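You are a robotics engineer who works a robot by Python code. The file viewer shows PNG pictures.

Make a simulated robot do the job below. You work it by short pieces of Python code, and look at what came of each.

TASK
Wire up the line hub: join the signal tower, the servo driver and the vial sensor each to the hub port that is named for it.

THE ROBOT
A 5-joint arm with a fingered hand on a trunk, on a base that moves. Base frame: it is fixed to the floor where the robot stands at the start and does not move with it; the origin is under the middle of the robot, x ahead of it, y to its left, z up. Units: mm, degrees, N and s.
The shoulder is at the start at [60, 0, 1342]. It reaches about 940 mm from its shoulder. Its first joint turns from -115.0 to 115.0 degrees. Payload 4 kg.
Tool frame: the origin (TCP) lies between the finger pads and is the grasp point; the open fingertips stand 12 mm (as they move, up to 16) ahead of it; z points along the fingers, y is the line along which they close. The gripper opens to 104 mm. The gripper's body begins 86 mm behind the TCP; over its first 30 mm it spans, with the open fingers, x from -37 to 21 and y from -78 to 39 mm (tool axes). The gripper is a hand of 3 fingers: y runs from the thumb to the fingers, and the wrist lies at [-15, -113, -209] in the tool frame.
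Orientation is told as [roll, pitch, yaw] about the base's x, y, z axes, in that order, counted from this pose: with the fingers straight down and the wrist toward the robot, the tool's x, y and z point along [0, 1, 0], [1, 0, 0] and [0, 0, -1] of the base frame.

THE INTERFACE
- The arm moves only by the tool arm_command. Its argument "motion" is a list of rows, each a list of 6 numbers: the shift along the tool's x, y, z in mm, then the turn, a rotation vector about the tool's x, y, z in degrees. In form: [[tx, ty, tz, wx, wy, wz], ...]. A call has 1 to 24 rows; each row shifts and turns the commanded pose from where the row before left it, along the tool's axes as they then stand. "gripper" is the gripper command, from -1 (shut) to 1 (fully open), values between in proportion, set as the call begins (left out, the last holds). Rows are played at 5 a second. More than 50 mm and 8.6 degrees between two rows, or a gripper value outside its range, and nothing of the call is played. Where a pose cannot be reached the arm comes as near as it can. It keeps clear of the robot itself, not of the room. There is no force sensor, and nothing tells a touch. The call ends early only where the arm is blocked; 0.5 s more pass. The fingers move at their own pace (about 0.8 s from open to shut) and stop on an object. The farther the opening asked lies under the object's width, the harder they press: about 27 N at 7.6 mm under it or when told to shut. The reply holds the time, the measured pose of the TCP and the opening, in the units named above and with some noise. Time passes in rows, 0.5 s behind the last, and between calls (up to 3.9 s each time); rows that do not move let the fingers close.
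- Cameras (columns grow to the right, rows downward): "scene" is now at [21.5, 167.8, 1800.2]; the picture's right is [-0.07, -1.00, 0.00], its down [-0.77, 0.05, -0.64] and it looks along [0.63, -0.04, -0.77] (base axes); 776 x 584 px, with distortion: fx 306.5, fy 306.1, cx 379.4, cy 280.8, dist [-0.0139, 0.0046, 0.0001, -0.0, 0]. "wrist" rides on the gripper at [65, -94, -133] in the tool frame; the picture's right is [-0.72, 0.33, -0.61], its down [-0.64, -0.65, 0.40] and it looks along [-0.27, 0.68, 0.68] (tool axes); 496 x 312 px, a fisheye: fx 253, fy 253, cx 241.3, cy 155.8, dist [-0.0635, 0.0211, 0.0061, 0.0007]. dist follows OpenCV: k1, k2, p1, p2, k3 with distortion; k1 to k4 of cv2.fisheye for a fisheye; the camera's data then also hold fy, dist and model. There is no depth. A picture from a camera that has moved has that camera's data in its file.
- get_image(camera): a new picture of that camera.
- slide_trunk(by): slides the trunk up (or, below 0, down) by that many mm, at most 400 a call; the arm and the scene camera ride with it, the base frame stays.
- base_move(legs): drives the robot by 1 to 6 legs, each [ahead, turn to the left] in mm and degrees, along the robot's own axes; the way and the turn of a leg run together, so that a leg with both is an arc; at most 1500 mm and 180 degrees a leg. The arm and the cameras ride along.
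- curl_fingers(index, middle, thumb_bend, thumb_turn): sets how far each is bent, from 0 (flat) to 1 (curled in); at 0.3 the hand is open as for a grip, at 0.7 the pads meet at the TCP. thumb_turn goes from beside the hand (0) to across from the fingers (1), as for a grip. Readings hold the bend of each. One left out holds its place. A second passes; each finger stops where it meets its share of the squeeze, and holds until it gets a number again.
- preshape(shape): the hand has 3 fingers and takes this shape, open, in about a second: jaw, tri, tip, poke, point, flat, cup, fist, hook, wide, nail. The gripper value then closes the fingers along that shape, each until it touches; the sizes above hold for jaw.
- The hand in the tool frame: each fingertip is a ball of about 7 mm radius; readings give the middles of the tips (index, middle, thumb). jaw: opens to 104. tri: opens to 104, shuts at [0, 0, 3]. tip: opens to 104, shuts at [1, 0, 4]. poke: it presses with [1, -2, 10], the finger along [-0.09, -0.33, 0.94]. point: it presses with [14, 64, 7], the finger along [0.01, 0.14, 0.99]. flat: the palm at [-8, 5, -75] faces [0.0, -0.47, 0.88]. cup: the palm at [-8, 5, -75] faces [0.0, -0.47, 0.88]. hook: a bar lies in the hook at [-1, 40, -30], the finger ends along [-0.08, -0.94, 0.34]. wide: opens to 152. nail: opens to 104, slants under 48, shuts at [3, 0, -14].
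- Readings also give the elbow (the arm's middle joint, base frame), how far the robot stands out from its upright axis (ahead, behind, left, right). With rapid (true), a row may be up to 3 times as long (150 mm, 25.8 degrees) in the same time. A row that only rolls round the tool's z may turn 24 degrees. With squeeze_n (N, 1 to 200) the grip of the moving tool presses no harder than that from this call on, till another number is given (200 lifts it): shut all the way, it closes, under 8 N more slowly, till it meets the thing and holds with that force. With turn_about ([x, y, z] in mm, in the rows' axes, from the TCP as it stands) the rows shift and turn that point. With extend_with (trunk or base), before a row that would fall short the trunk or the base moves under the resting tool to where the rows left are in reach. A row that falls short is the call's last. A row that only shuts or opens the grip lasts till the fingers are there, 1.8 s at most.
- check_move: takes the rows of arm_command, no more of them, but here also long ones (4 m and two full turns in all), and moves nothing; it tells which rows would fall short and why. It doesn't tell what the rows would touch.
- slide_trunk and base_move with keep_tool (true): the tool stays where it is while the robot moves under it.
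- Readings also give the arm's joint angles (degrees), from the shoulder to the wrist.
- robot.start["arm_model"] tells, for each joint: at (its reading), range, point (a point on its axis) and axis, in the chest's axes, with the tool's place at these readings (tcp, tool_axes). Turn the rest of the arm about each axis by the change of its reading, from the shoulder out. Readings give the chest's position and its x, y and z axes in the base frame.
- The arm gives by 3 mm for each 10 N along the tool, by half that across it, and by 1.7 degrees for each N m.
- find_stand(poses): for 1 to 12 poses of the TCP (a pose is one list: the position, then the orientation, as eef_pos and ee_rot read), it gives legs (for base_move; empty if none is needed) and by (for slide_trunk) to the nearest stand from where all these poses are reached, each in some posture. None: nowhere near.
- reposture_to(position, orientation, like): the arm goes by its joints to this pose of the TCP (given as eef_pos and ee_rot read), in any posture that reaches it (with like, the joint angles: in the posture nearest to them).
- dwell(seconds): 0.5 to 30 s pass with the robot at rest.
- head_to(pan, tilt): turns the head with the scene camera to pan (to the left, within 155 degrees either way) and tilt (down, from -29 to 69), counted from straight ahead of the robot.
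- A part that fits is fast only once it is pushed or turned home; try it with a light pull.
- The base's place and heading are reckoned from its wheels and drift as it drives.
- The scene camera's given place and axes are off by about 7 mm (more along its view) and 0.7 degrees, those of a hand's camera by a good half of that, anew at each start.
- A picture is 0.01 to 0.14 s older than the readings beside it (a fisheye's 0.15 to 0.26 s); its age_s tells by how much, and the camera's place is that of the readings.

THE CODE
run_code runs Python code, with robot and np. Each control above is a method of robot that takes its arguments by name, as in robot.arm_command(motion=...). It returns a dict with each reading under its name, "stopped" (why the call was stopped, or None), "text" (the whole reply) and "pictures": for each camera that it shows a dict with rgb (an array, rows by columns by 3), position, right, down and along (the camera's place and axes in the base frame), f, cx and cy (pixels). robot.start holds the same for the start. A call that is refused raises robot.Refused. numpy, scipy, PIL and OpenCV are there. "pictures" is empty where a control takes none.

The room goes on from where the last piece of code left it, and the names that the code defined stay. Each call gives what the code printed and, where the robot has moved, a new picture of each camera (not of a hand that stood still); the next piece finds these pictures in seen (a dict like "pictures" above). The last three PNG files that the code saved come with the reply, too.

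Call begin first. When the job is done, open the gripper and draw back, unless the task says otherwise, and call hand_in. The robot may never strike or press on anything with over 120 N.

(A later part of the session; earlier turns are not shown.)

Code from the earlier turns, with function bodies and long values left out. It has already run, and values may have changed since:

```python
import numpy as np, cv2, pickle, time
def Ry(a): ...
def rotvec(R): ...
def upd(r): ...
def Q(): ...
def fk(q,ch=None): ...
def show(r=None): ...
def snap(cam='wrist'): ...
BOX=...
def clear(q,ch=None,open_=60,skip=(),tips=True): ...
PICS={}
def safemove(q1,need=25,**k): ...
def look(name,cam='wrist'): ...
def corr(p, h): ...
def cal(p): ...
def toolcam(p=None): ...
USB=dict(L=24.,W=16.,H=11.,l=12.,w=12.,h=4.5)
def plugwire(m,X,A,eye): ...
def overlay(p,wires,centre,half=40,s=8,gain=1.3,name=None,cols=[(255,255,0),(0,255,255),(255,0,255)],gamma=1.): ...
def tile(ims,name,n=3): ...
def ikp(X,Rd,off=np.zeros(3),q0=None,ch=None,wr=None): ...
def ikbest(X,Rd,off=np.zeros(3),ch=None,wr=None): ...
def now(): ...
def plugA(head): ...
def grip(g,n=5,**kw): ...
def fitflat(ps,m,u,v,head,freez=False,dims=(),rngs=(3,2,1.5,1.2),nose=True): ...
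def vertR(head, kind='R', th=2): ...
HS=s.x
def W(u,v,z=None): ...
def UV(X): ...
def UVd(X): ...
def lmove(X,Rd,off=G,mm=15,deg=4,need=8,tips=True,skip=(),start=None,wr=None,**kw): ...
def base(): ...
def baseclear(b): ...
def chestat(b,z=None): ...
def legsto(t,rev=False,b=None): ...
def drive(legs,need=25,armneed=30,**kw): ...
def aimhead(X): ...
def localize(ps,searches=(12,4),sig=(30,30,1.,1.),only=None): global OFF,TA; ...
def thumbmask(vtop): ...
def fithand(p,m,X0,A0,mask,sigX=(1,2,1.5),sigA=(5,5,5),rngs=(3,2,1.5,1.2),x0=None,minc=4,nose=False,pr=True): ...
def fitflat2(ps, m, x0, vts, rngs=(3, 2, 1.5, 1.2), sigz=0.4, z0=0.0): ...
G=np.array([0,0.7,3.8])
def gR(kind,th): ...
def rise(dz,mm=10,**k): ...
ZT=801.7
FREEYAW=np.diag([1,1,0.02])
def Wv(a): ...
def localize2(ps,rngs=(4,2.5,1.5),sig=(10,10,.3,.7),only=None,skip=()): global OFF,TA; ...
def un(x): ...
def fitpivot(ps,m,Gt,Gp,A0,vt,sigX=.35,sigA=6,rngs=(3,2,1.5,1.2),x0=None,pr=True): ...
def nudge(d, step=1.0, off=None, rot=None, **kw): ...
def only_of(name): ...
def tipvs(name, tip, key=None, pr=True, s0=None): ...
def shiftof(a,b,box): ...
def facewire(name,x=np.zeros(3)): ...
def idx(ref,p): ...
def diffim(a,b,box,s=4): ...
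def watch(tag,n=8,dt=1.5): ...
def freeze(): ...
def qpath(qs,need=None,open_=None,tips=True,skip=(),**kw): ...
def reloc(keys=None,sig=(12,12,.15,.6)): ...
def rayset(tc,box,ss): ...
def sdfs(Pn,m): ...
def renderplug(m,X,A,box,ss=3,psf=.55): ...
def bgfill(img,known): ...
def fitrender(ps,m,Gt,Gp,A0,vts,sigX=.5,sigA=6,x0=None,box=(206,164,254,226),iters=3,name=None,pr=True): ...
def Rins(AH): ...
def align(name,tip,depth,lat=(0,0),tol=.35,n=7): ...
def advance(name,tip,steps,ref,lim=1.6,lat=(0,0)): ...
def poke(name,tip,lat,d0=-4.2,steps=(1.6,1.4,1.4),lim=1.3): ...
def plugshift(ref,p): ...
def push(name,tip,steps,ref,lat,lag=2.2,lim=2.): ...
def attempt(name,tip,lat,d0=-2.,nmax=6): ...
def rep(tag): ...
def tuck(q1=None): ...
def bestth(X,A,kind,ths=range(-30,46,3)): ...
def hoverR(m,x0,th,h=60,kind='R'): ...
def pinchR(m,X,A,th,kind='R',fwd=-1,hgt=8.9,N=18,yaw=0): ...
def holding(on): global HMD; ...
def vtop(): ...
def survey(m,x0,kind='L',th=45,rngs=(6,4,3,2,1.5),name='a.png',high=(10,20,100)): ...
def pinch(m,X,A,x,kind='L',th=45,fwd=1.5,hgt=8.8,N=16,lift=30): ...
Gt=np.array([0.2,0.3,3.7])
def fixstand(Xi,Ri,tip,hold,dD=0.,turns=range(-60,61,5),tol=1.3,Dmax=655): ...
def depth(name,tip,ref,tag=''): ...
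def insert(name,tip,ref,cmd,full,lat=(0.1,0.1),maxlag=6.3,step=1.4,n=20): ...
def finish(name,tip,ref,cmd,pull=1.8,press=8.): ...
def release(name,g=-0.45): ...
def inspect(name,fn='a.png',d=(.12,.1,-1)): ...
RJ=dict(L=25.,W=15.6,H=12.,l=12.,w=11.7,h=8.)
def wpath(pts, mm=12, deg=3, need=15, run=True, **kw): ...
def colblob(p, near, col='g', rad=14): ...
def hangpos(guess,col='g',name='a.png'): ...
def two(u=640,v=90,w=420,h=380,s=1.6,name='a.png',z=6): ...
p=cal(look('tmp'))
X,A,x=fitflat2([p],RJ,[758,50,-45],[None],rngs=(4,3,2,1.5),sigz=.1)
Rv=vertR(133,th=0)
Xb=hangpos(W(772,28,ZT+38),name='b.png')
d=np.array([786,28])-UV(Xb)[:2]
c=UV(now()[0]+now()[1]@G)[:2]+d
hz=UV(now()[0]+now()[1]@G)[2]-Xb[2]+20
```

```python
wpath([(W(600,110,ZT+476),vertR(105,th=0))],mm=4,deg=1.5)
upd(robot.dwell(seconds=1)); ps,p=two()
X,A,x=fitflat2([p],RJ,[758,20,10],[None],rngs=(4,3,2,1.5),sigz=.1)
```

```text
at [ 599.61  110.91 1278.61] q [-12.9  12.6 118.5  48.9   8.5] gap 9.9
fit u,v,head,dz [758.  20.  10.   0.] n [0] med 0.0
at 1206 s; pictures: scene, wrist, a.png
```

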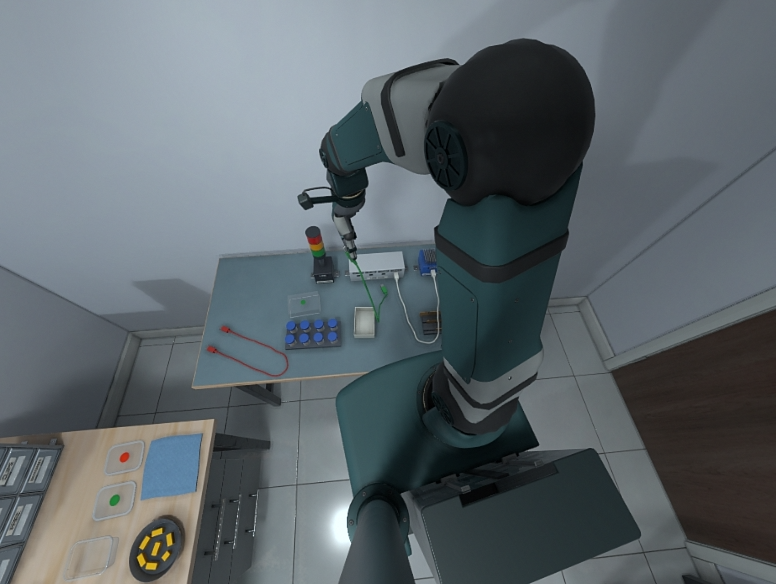

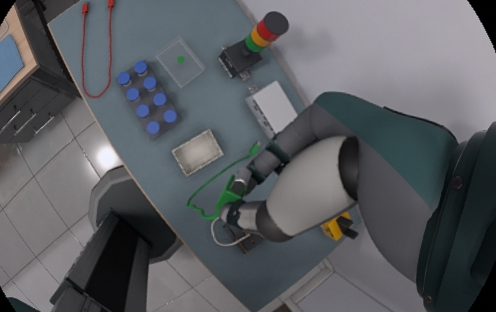

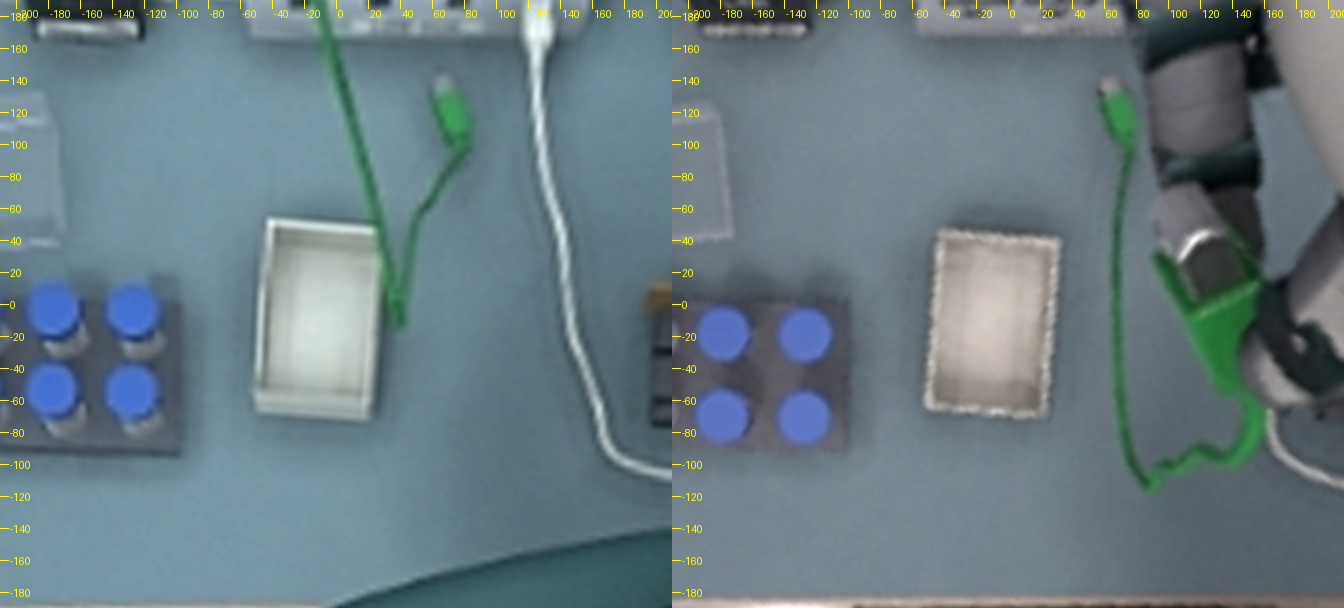

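```python
wpath([(W(560,120,ZT+490),vertR(105,th=0))],mm=3,deg=1.5)
upd(robot.dwell(seconds=1)); ps,p=two()
```

```text
at [ 560.12  119.97 1291.91] q [-16.6   6.7 123.8  49.6  12.8] gap 9.9
at 1215 s; pictures: scene, wrist, a.png
```

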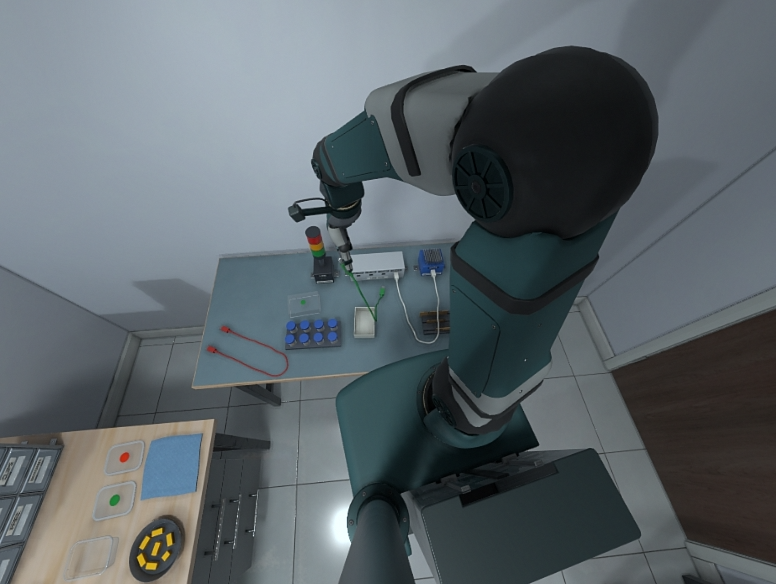

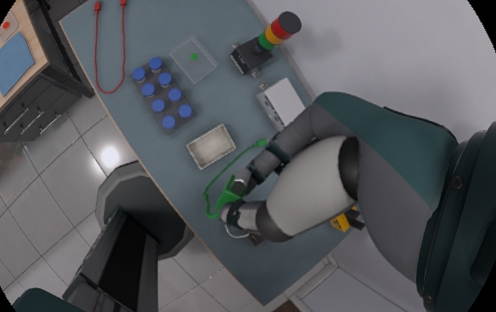

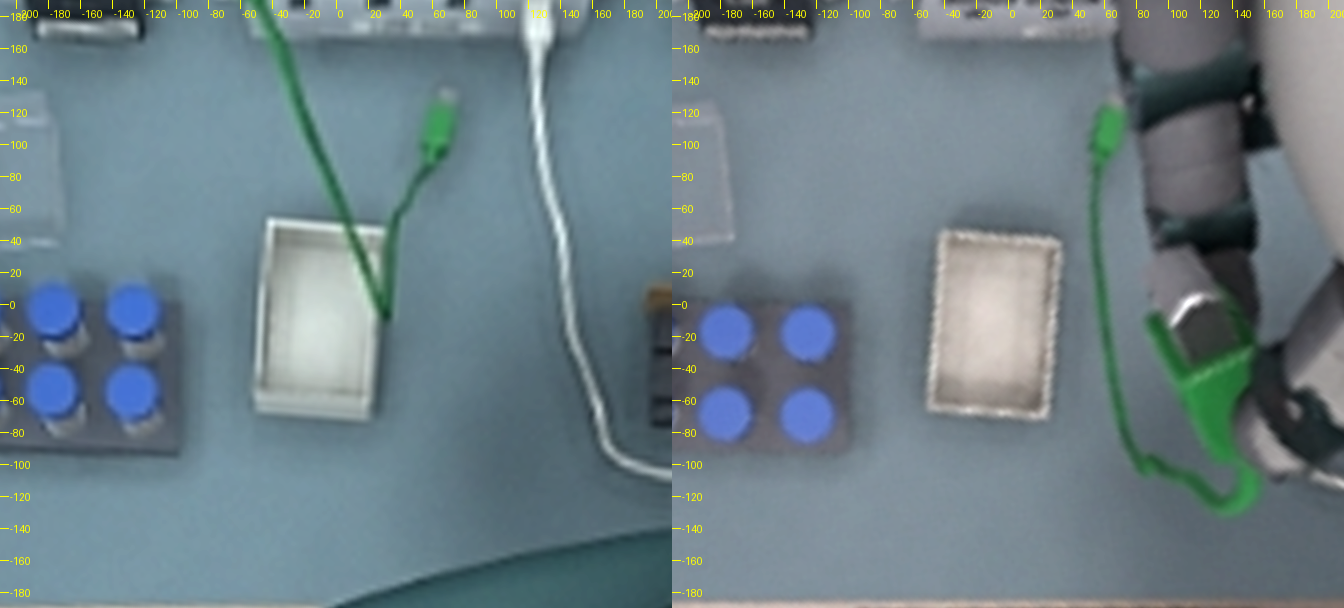

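```python
wpath([(W(555,95,ZT+460),vertR(110,th=0)),(W(530,60,ZT+390),vertR(115,th=0)),(W(515,55,ZT+320),vertR(112,th=0)),(W(515,70,ZT+260),vertR(103,th=0)),(W(520,125,ZT+222),vertR(80,th=0)),(W(560,170,ZT+190),vertR(45,th=0)),(W(620,175,ZT+160),vertR(15,th=0))],mm=6)
upd(robot.dwell(seconds=1)); ps,p=two(u=630)
X,A,x=fitflat2([p],RJ,[752,27,-15],[None],rngs=(4,3,2,1.5),sigz=.1)
```

```text
at [621.46 174.88 960.26] q [-18.1  58.4 113.6   7.9 103.7] gap 9.9
fit u,v,head,dz [748.33  27.66 -14.98   0.  ] n [111] med 0.1
at 1238 s; pictures: scene, wrist, a.png
```

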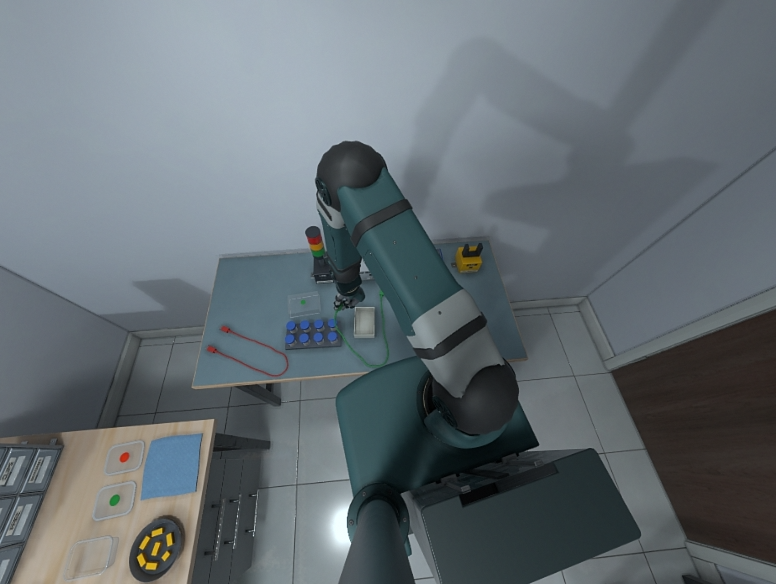

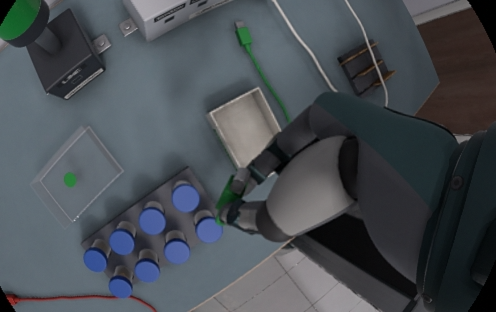

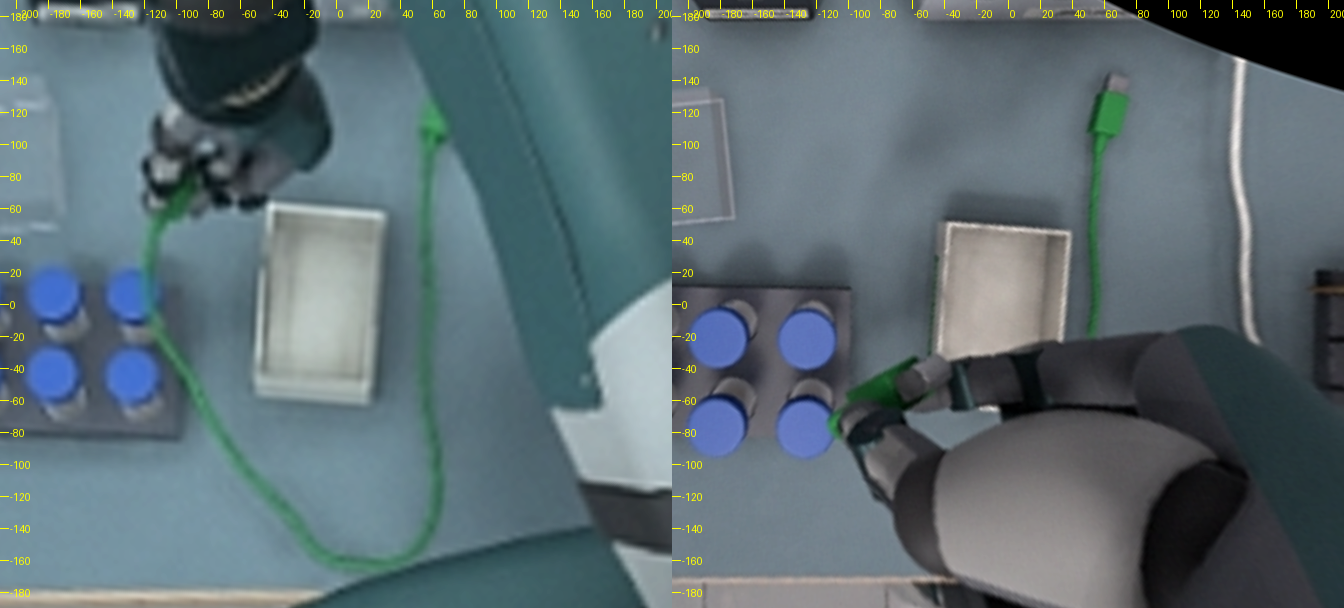

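```python
BOX['box']=(565,686,60,141,40)
wpath([(W(660,152,ZT+130),vertR(5,th=0)),(W(720,152,ZT+90),vertR(0,th=0)),(W(760,158,ZT+55),vertR(0,th=0))],mm=5)
upd(robot.dwell(seconds=1)); ps,p=two(u=630)
overlay(toolcam(p),[],G,half=40,s=7,gain=1.5,name='b.png')
```

```text
at [759.53 156.26 855.86] q [ -9.5  81.7  76.9  21.5 110.4] gap 9.9
at 1248 s; pictures: scene, wrist, a.png, b.png
```

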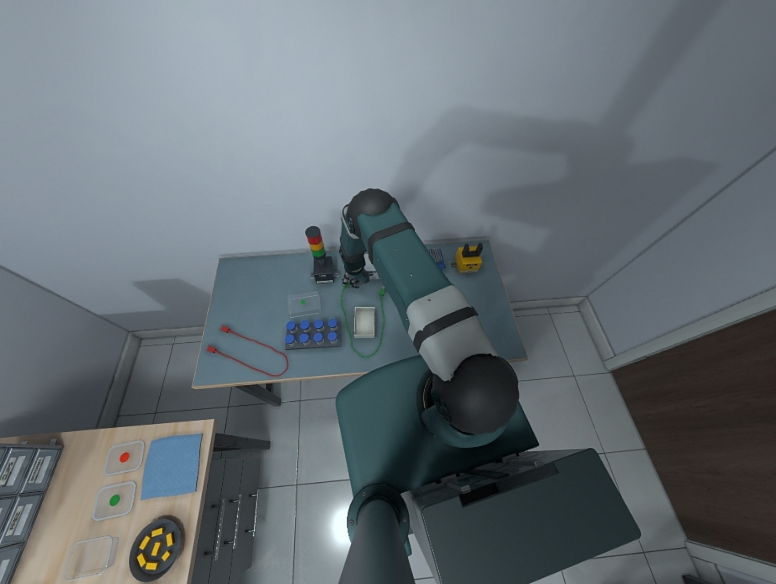

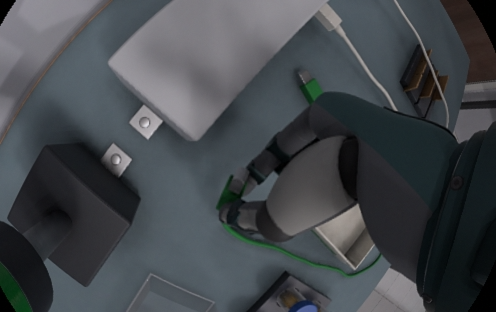

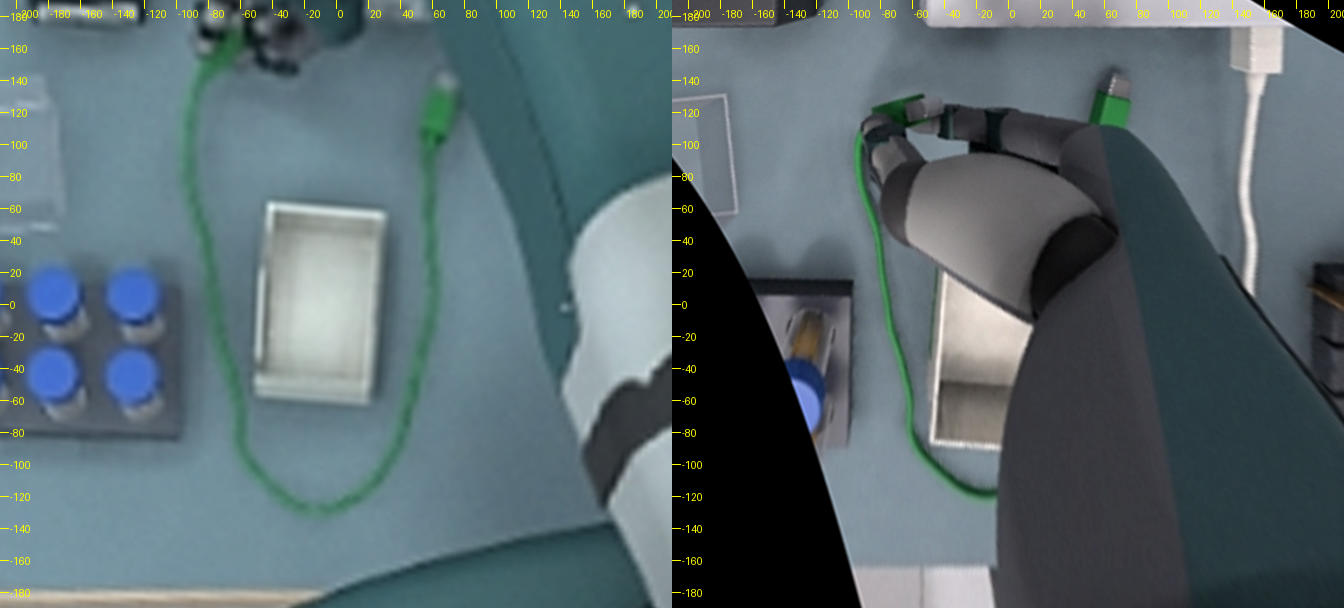

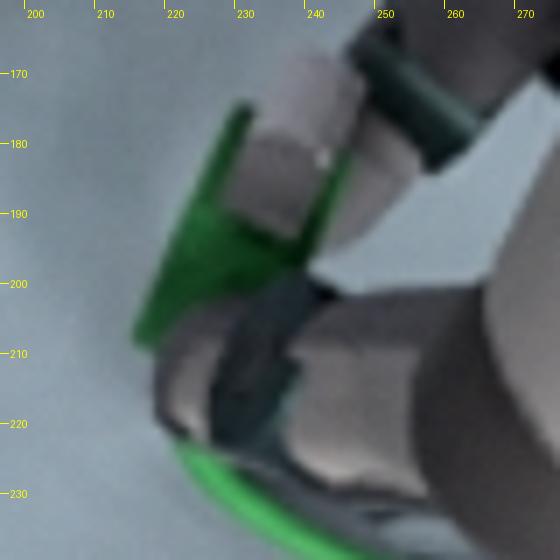

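```python
src_='''
def pitchscan(p,m,A0,Gp,angs,name='b.png'):
    tc=toolcam(p); ims=[]
    for a in angs:
        A=A0@Ry(-a); ims.append(overlay(tc,[plugwire(m,Gt-A@Gp,A,tc['position'])],G,half=36,s=5,gain=1.5))
    tile(ims,name,n=4)
'''
open('lib36.py','w').write(src_); exec(src_)
wpath([(W(762,165,ZT+30),vertR(8,th=0))],mm=4,need=5)
wpath([(W(768,167,ZT+18.5),vertR(8,th=0))],mm=2,need=1,tips=False)
p1=look('t1')
grip(-1,n=8,squeeze_n=3)
p2=look('t2')
tile([overlay(toolcam(p),[],G,half=40,s=6,gain=1.5) for p in (p1,p2)],'a.png')
pitchscan(p2,RJ,gR('R',-1).T,np.array([-1,0,2.9]),[15,30,45,60])
```

```text
at [763.02 165.81 832.4 ] q [ -9.9  86.6  70.1  23.2 102.8] gap 9.9
at [768.56 166.39 820.95] q [ -9.8  89.1  66.4  24.5 102.9] gap 9.9
gap 11.9 tips [[0.5, 13.5, 4.7], [-8.3, -4.1, -52.2], [1.2, -12.8, 2.8]] None
at 1257 s; pictures: scene, wrist, a.png, b.png
```

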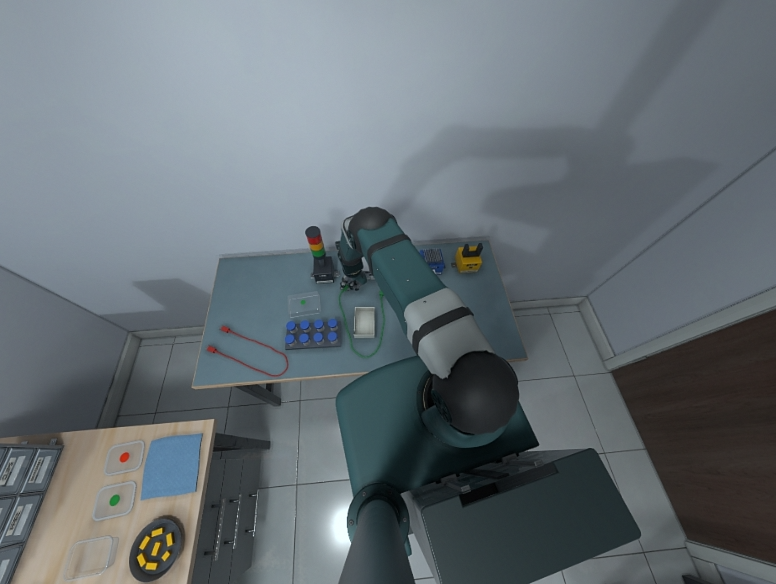

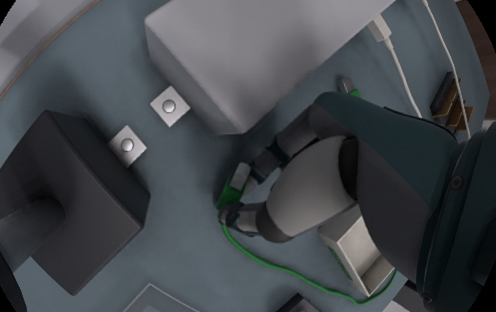

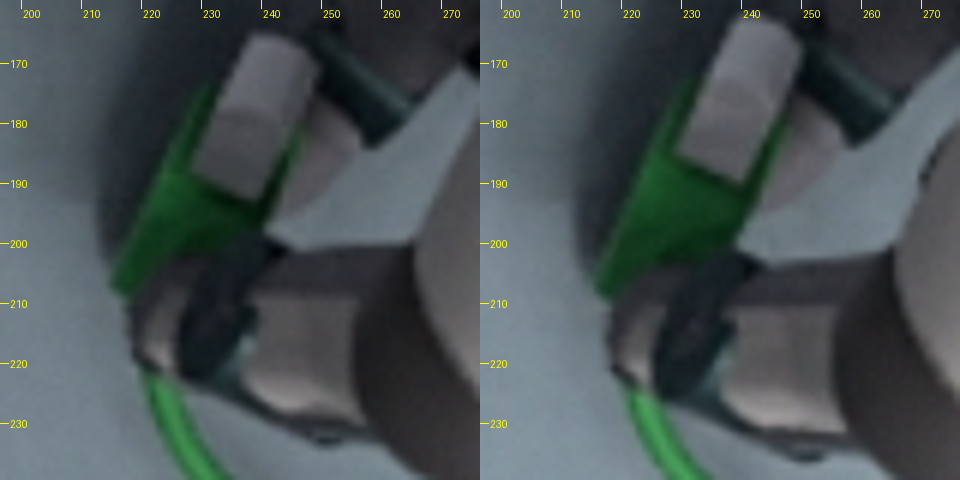

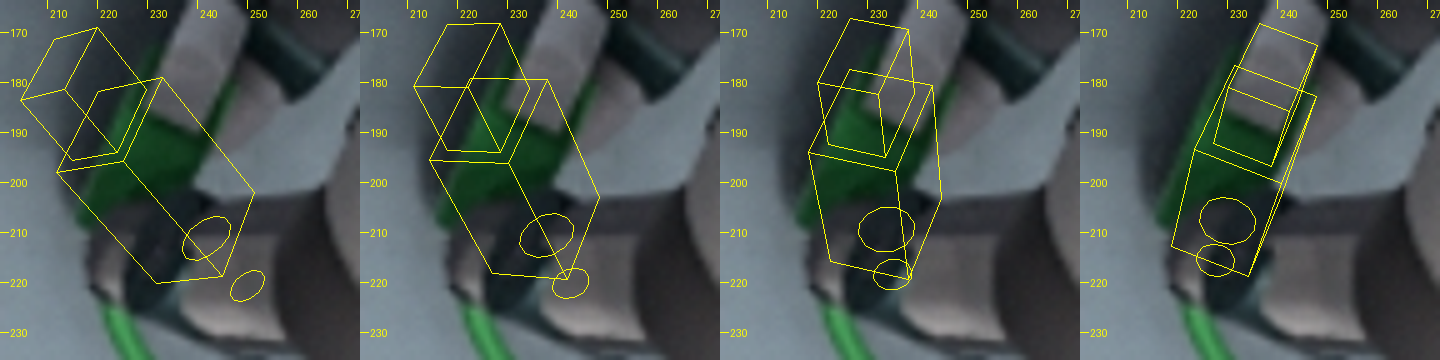

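```python
nudge([4,0,-1.5],1.)
grip(-0.64,n=8)
p1=look('t1')
tile([overlay(toolcam(p),[],G,half=50,s=6,gain=1.5) for p in (p1,)],'a.png')
```

```text
gap 20.2 tips [[0.1, 16.3, 3.9], [-8.4, -3.9, -48.1], [0.3, -16.7, 2.6]] None
at 1261 s; pictures: scene, wrist, a.png
```

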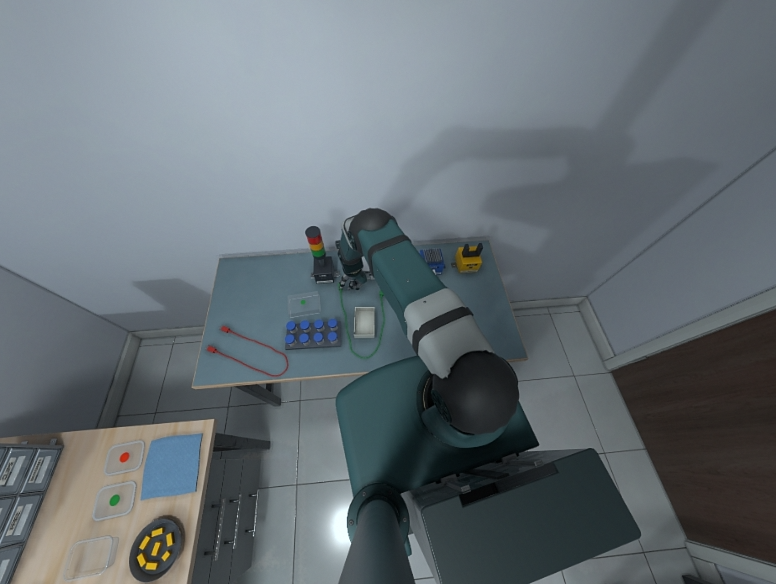

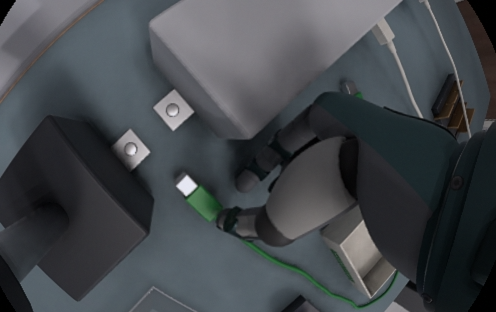

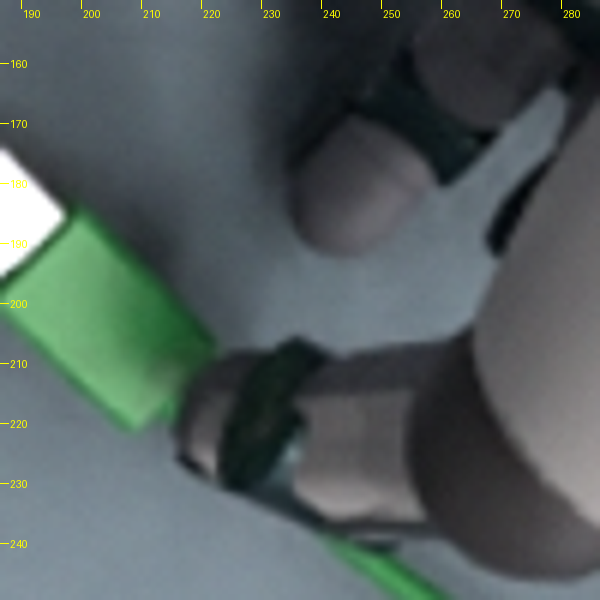

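```python
holding(False)
rise(70,mm=6)
ps,p=two(u=680)
XA,AA,xA=fitflat2([p],RJ,[790,182,0],[None],rngs=(7,5,3,2,1.5),sigz=.1)
overlay(p,[plugwire(RJ,XA,AA,p['position'])],XA,half=32,s=7,gain=1.5,name='b.png')
```

```text
Traceback (most recent call last):
  File "code130", line 2, in <module>
    rise(70,mm=6)
    ~~~~^^^^^^^^^
RuntimeError: clearance (np.float64(1.8), 'hub', 4)
at 1261 s; pictures: none, as the robot has not moved
```

```python
print(clear(Q(),open_=17))
nudge([-8,0,18],3.)
rise(55,mm=8)
ps,p=two(u=680)
XA,AA,xA=fitflat2([p],RJ,[790,182,0],[None],rngs=(7,5,3,2,1.5),sigz=.1)
overlay(p,[plugwire(RJ,XA,AA,p['position'])],XA,half=32,s=7,gain=1.5,name='b.png')
```

```text
(np.float64(0.4), 'table', 0)
at [763.64 165.95 892.01] err [-0.94 -0.48  0.76] rot err [-0.03  0.1  -0.  ] q [-10.   76.9  79.2  24.  103. ] gap 20.2
fit u,v,head,dz [784.93 185.48  -5.34  -0.  ] n [61] med 0.22
at 1265 s; pictures: scene, wrist, a.png, b.png
```

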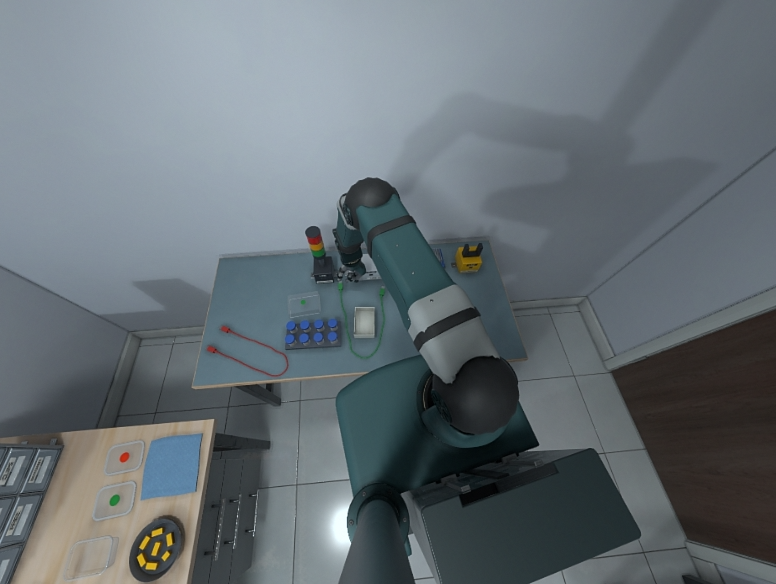

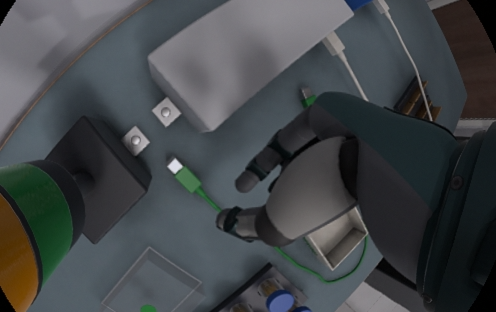

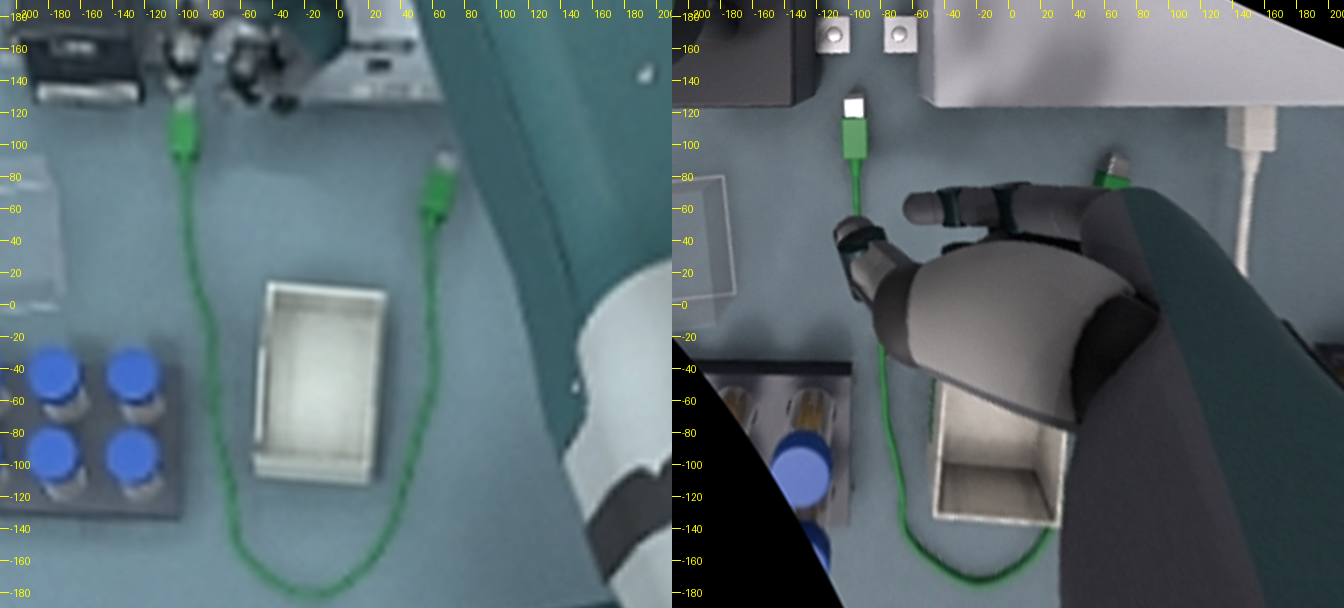

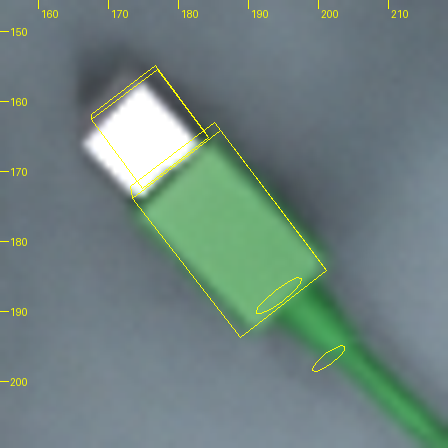

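```python
XA,AA,xA=fitflat2([p],RJ,[783.5,186,2],[None],rngs=(2,1.5),sigz=.1)
for z in [1150,1200,1250]:
  for th in [43]:
    b=np.array([178,-354,-20.]); ch=chestat(b,z); q,dp,de=ikbest(XA+[0,0,2.8],AA@gR('L',th),G,ch); print('pick',z,th,q,round(dp,1),de,clear(q,ch,open_=30,skip=('table',)),round(baseclear(b)))
    b=np.array([178,-354,50.]); ch=chestat(b,z); q,dp,de=ikbest(W(798,246,843),plugA(-2.6)@gR('L',th),G,ch); print('ins ',z,th,q,round(dp,1),de,clear(q,ch,open_=14,tips=False),round(baseclear(b)))
    b=np.array([178,-354,-20.]); ch=chestat(b,z); q,dp,de=ikbest(W(748,28,ZT+9),plugA(-15)@gR('L',th),G,ch); print('pickB',z,th,q,round(dp,1),de,clear(q,ch,open_=30,skip=('table',)))
```

```text
fit u,v,head,dz [784.92 186.09  -2.2   -0.  ] n [56] med 0.2
pick 1150 43 [-67.52  74.07  62.88 -12.18 -56.09] 0.0 [0.01 0.01 0.01] (np.float64(-2.7), 'box', 30) 34
ins  1150 43 [  4.77  71.97  60.86  -8.05 -57.22] 0.0 [-0.52 -0.75 -1.23] (np.float64(16.1), 'lid', 1) 0
pickB 1150 43 [-60.29  59.05  99.77 -33.91 -52.71] 0.0 [1.78 2.14 3.66] (np.float64(-4.9), 'wleg2', 18)
pick 1200 43 [-67.52  81.63  56.43 -13.29 -56.09] 0.0 [0.01 0.01 0.01] (np.float64(-2.7), 'box', 30) 34
ins  1200 43 [  4.77  79.12  55.3   -9.64 -57.22] 0.0 [-0.52 -0.75 -1.23] (np.float64(16.1), 'lid', 1) 0
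pickB 1200 43 [-60.29  66.64  95.05 -36.79 -52.71] 0.0 [1.78 2.14 3.66] (np.float64(-4.9), 'wleg2', 18)
pick 1250 43 [-67.52  90.44  47.11 -12.78 -56.09] 0.0 [0.01 0.01 0.01] (np.float64(-2.7), 'box', 30) 34
ins  1250 43 [  4.77  87.44  47.07  -9.74 -57.22] 0.0 [-0.52 -0.75 -1.23] (np.float64(16.1), 'lid', 1) 0
pickB 1250 43 [-60.29  74.48  89.07 -38.65 -52.71] 0.0 [1.78 2.14 3.66] (np.float64(-4.9), 'wleg2', 18)
at 1265 s; pictures: none, as the robot has not moved
```

```python
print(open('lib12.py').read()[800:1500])
BOX.pop('box'); BOX.update(bxL=(565,686,132,141,40),bxR=(565,686,60,69,40),bxF=(565,574,60,141,40),bxB=(677,686,60,141,40))
for h in range(-100,101,10): print(h,round(baseclear(np.array([178,-354,h]))),round(baseclear(np.array([165,-360,h]))),round(baseclear(np.array([150,-360,h]))))
```

```text
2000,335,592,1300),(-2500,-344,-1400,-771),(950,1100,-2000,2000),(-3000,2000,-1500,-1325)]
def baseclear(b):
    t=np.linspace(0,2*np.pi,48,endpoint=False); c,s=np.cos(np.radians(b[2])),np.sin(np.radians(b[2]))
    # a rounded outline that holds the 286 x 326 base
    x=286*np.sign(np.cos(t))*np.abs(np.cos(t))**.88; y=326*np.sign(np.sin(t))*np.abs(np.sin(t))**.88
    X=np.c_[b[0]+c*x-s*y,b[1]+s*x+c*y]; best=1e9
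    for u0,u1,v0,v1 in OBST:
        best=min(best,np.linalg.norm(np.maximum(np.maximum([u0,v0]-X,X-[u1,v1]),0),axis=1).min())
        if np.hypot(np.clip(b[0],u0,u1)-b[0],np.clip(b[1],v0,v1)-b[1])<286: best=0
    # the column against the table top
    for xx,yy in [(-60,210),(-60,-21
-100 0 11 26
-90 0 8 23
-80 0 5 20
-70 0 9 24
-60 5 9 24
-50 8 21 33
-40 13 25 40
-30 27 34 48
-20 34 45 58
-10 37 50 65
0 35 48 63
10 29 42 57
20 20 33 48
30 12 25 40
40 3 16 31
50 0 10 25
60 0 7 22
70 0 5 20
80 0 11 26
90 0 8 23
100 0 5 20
at 1265 s; pictures: none, as the robot has not moved
```

```python
rise(120,mm=20)
tuck(-40)
drive([[-115.,0.]])
drive(legsto((80,-318)))
drive(legsto((168,-352,-20)),need=28)
aimhead(W(760,150)); show()
```

```text
at [ 765.2   165.72 1010.52] err [ 1.65 -0.3  -1.4 ] rot err [-0.  0. -0.] q [ -9.9  59.3  91.2  29.6 102.9] gap 20.2
safemove lift 5 clear 41.5
legs [[-115.0, 0.0]] base clear 105 arm clear 276.8
base [ 99.81 -87.01  10.69] wanted [ 97.85 -86.21  10.79] None
legs [[0.0, -105.6], [231.8, 0.0]] base clear 98 arm clear 141.0
base [  82.93 -317.95  -95.51] wanted [  80.  -318.   -94.9] None
legs [[0.0, 73.7], [91.6, 0.0], [0.0, 1.8]] base clear 42 arm clear 101.7
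base [ 165.14 -345.4   -18.21] wanted [ 168. -352.  -20.] None
t 1288.7 P [774.8, 9.9, 1234.4] rot [0.1, 2.0, 31.6] gap 20.2 q [-40.1  30.4 104.7   9.9   0.3] base [222.5, -301.5, -8.3] chest [225.4, -304.6, 1398.5] stopped None
at 1289 s; pictures: scene, wrist
```

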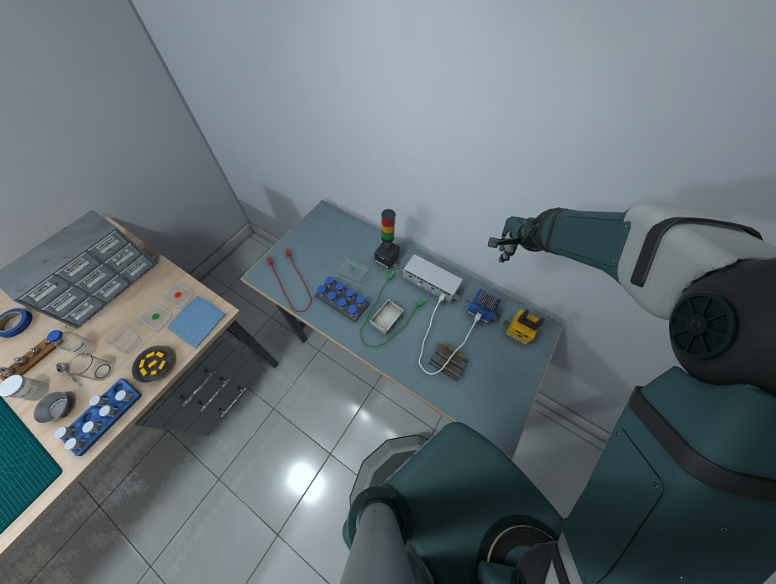

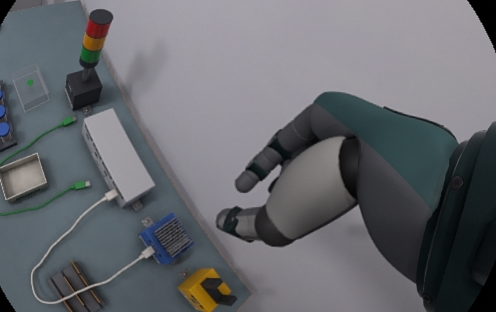

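```python
BOX['wleg2']=(700,772,-50,-22,32)
grip(-0.13,squeeze_n=16)
q=ikbest(W(750,190,ZT+170),plugA(-2)@gR('L',43),G,chestat(base(),1200),wr=FREEYAW)[0]; print(q)
safemove(q,need=30,open_=32)
print(min(clear(Q(),chestat(base(),z),open_=32)[0] for z in np.linspace(1398,1200,8)))
upd(robot.slide_trunk(by=-198)); 
p=cal(look('loc')); localize([p],searches=(22,10,4),sig=(20,20,.15,1.)); reloc(['loc']); print(base()); show()
```

```text
gap 45.5 tips [[-0.3, 30.1, 3.7], [-7.3, -4.2, -46.7], [0.7, -30.5, 2.6]] None
[-66.64  56.84  77.17  -9.24 -56.1 ]
safemove lift 0 clear 126.5
57.8
localize du,dv,dz,dyaw [-2.38  1.63 -0.01 -0.02] feat [['tower.port', 'tower.name', 'hSENSOR.port', 'hSENSOR.lab']] res px 0.07 TA 9.89 OFF [-2.19 11.78 -0.11]
localize du,dv,dz,dyaw [ 0.01  0.   -0.01  0.  ] feat [['tower.port', 'tower.name', 'hSENSOR.port', 'hSENSOR.lab']] res px 0.07 TA 9.89 OFF [-2.18 11.78 -0.12]
localize2 du,dv,dz,dyaw [ 0.53  0.25 -0.04  0.05] sd [0.58 0.48 0.15 0.12] n [196] med [0.1] TA 9.94 OFF [-1.49 11.39 -0.16]
[ 166.6  -346.86  -18.24]
t 1297.7 P [700.2, 324.9, 974.1] rot [-42.7, -1.1, 100.0] gap 45.5 q [-66.7  57.2  76.7  -8.9 -56.1] base [222.5, -301.5, -8.3] chest [226.1, -303.2, 1202.6] stopped None
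at 1298 s; pictures: scene, wrist
```

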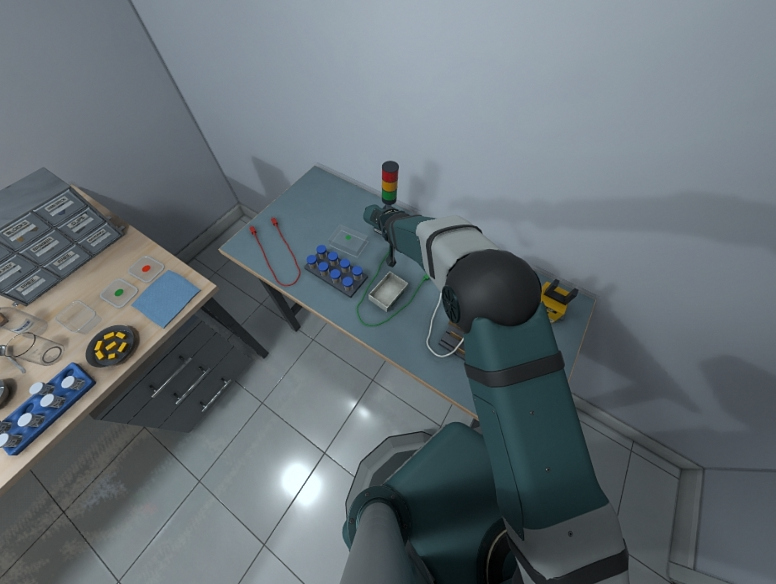

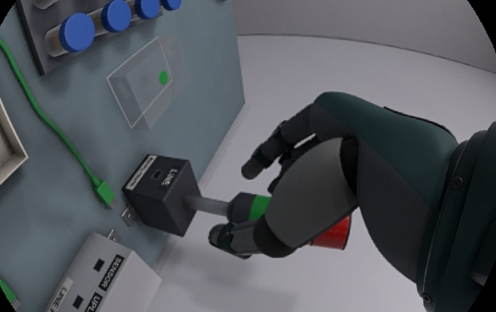

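```python
X1,A1,x1=survey(RJ,[784,186,0],th=43,high=(-8,5,90))
```

```text
safemove lift 0 clear 32.6
fit u,v,head,dz [783.01 185.5    2.55  -0.  ] n [110] med 0.29
at [782.96 185.41 837.48] err [-0.04 -0.09 -0.21] rot err [ 0.11  0.1  -5.91] q [-64.6  78.   59.4 -12.7 -55.9] gap 45.5
fit u,v,head,dz [783.92 185.51   3.72  -0.01] n [107, 87] med 0.25
drive [ 99.84 568.26] rot err [-1.84 -2.79 -4.48]
at 1301 s; pictures: scene, wrist, a.png
```

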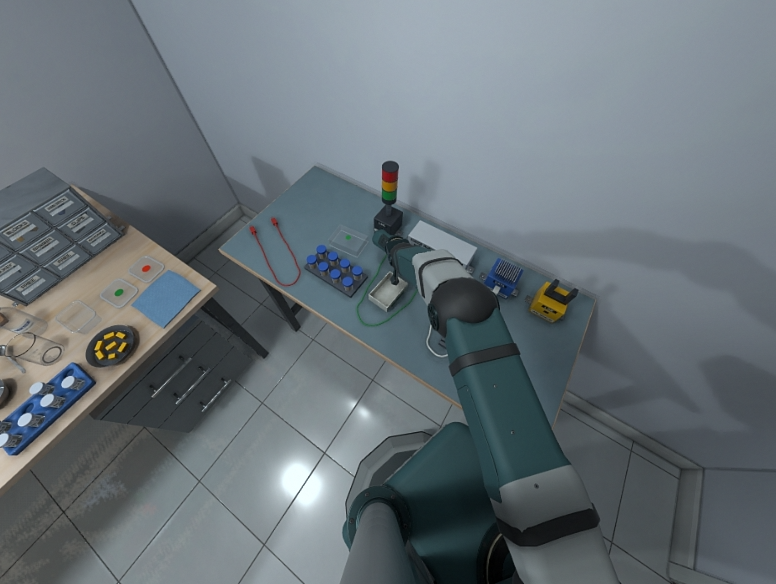

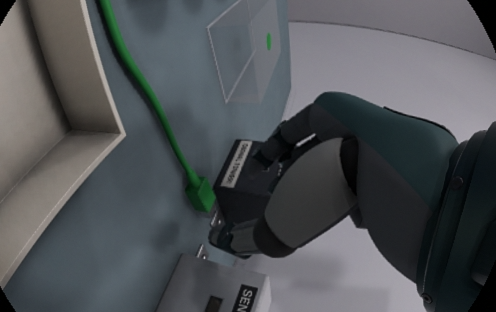

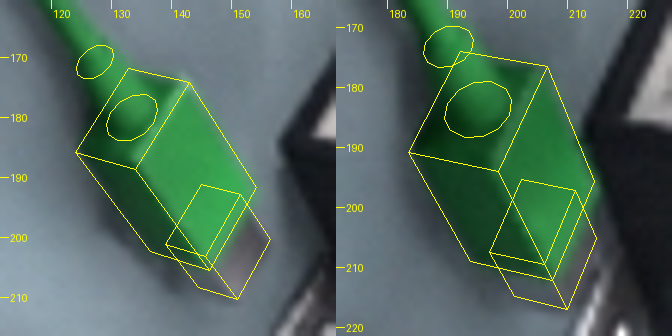

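```python
ps=[cal(PICS[k]) for k in ['s0','s1']]
mm_,Xf,Af,xf=fitflat(ps,RJ,x1[0],x1[1],x1[2],freez=False,dims=('L','W','H'),nose=False)
print(mm_)
tile([overlay(p,[plugwire(mm_,Xf,Af,p['position'])],Xf,half=28,s=9,gain=1.9) for p in ps]+[overlay(p,[],Xf,half=28,s=9,gain=1.9) for p in ps],'a.png',n=2)
```

```text
fit u,v,head,dz [784.06 185.73   3.99  -0.    27.81  15.08  11.29] n [116, 100] med 0.12
{'L': np.float64(27.810430703186302), 'W': np.float64(15.084019642478669), 'H': np.float64(11.28759030358652), 'l': 12.0, 'w': 11.7, 'h': 8.0}
at 1301 s; pictures: a.png
```

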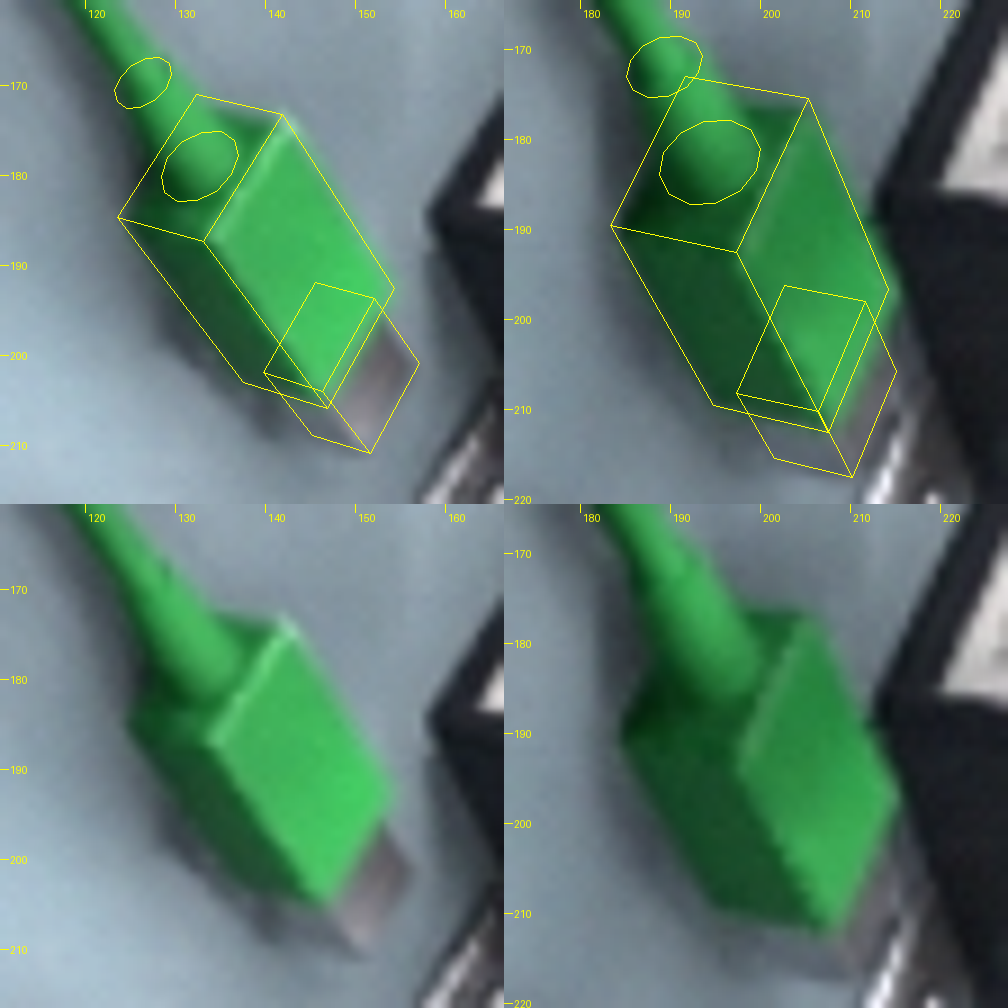

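```python
print(USB)
RJ=dict(L=25.3,W=15.5,H=11.8,l=12.,w=11.7,h=8.)
src_='''
def pinch(m,X,A,x,kind='L',th=45,fwd=1.5,hgt=8.8,N=16,lift=30,need=4):
    Rg=A@gR(kind,th); gp=np.array([fwd,0,hgt-m['H']/2]); Xg=X+A@gp
    Rg=fk(ikp(Xg,Rg,G,wr=FREEYAW)[0])[1]
    lmove(Xg+[0,0,2],Rg,off=G,mm=6,tips=False,need=need)
    def rel(key):
        p=cal(look(key)); tc=toolcam(p); X0=p['tR'].T@(X-p['tp']); A0=p['tR'].T@A
        Xt,At,xx,_=fithand(tc,m,X0,A0,thumbmask(vtop()),sigX=(.5,.5,.5),sigA=(.05,.05,.05),pr=False,rngs=(3,2,1.5))
        g=At.T@(G-Xt); print('pinch in plug axes',g); return Xt,At,g
    for i in range(3):
        Xt,At,g=rel('p3'); e=gp-g
        if abs(e[2])<.45 and np.abs(e[:2]).max()<1.: break
        nudge(UVd(A@e),1.5)
    else: Xt,At,g=rel('p3')
    grip(-0.55,n=5); grip(-1,n=5,squeeze_n=N); freeze(); look('p5'); holding(True)
    rise(lift,mm=6); look('p6')
    return Xt,At,g
'''
open('lib37.py','w').write(src_); exec(src_)
X1,A1,x1=fitflat2(ps,RJ,x1,[None,vtop()],rngs=(2,1.5),sigz=.15)
XT,AT,g=pinch(RJ,X1,A1,x1,th=45,hgt=8.6)
Gp=AT.T@(Gt-XT); Gp[1]=0; print(Gp, rotvec(gR('L',45)@AT))
tc=toolcam(PICS['p3'])
tile([overlay(tc,[plugwire(RJ,XT,AT,tc['position'])],G,half=30,s=7,gain=1.9)]+[overlay(toolcam(PICS[k]),[],G,half=30,s=7,gain=1.9) for k in ['p5','p6']],'a.png')
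```

```text
{'L': 24.0, 'W': 16.0, 'H': 11.0, 'l': 12.0, 'w': 12.0, 'h': 4.5}
fit u,v,head,dz [783.6  185.52   3.94  -0.01] n [112, 92] med 0.27
at [784.75 185.71 812.99] err [-0.35  0.09  0.7 ] rot err [-0.04  0.56 -0.26] q [-64.6  82.2  55.8 -14.2 -57.5] gap 45.5
pinch in plug axes [1.2  0.55 4.76]
pinch in plug axes [1.96 1.19 2.64]
pinch in plug axes [ 1.87 -0.04  2.43]
gap 22.0 tips [[-0.2, 19.0, 4.1], [-9.3, -4.7, -47.3], [-0.3, -20.1, 3.3]] None
gap 8.9 tips [[1.9, 10.5, 4.6], [-8.7, -2.7, -57.4], [2.3, -14.6, 3.7]] None
frozen gap 10.0 [1.9, 10.5, 4.6] [2.6, -14.1, 4.4]
at [783.92 184.5  841.43] err [-0.4  -0.57  0.02] rot err [0.   0.05 0.1 ] q [-64.6  77.5  60.8 -14.9 -57.6] gap 10.0
[1.63 0.   2.35] [-0.08 -0.13  6.38]
at 1312 s; pictures: scene, wrist, a.png
```

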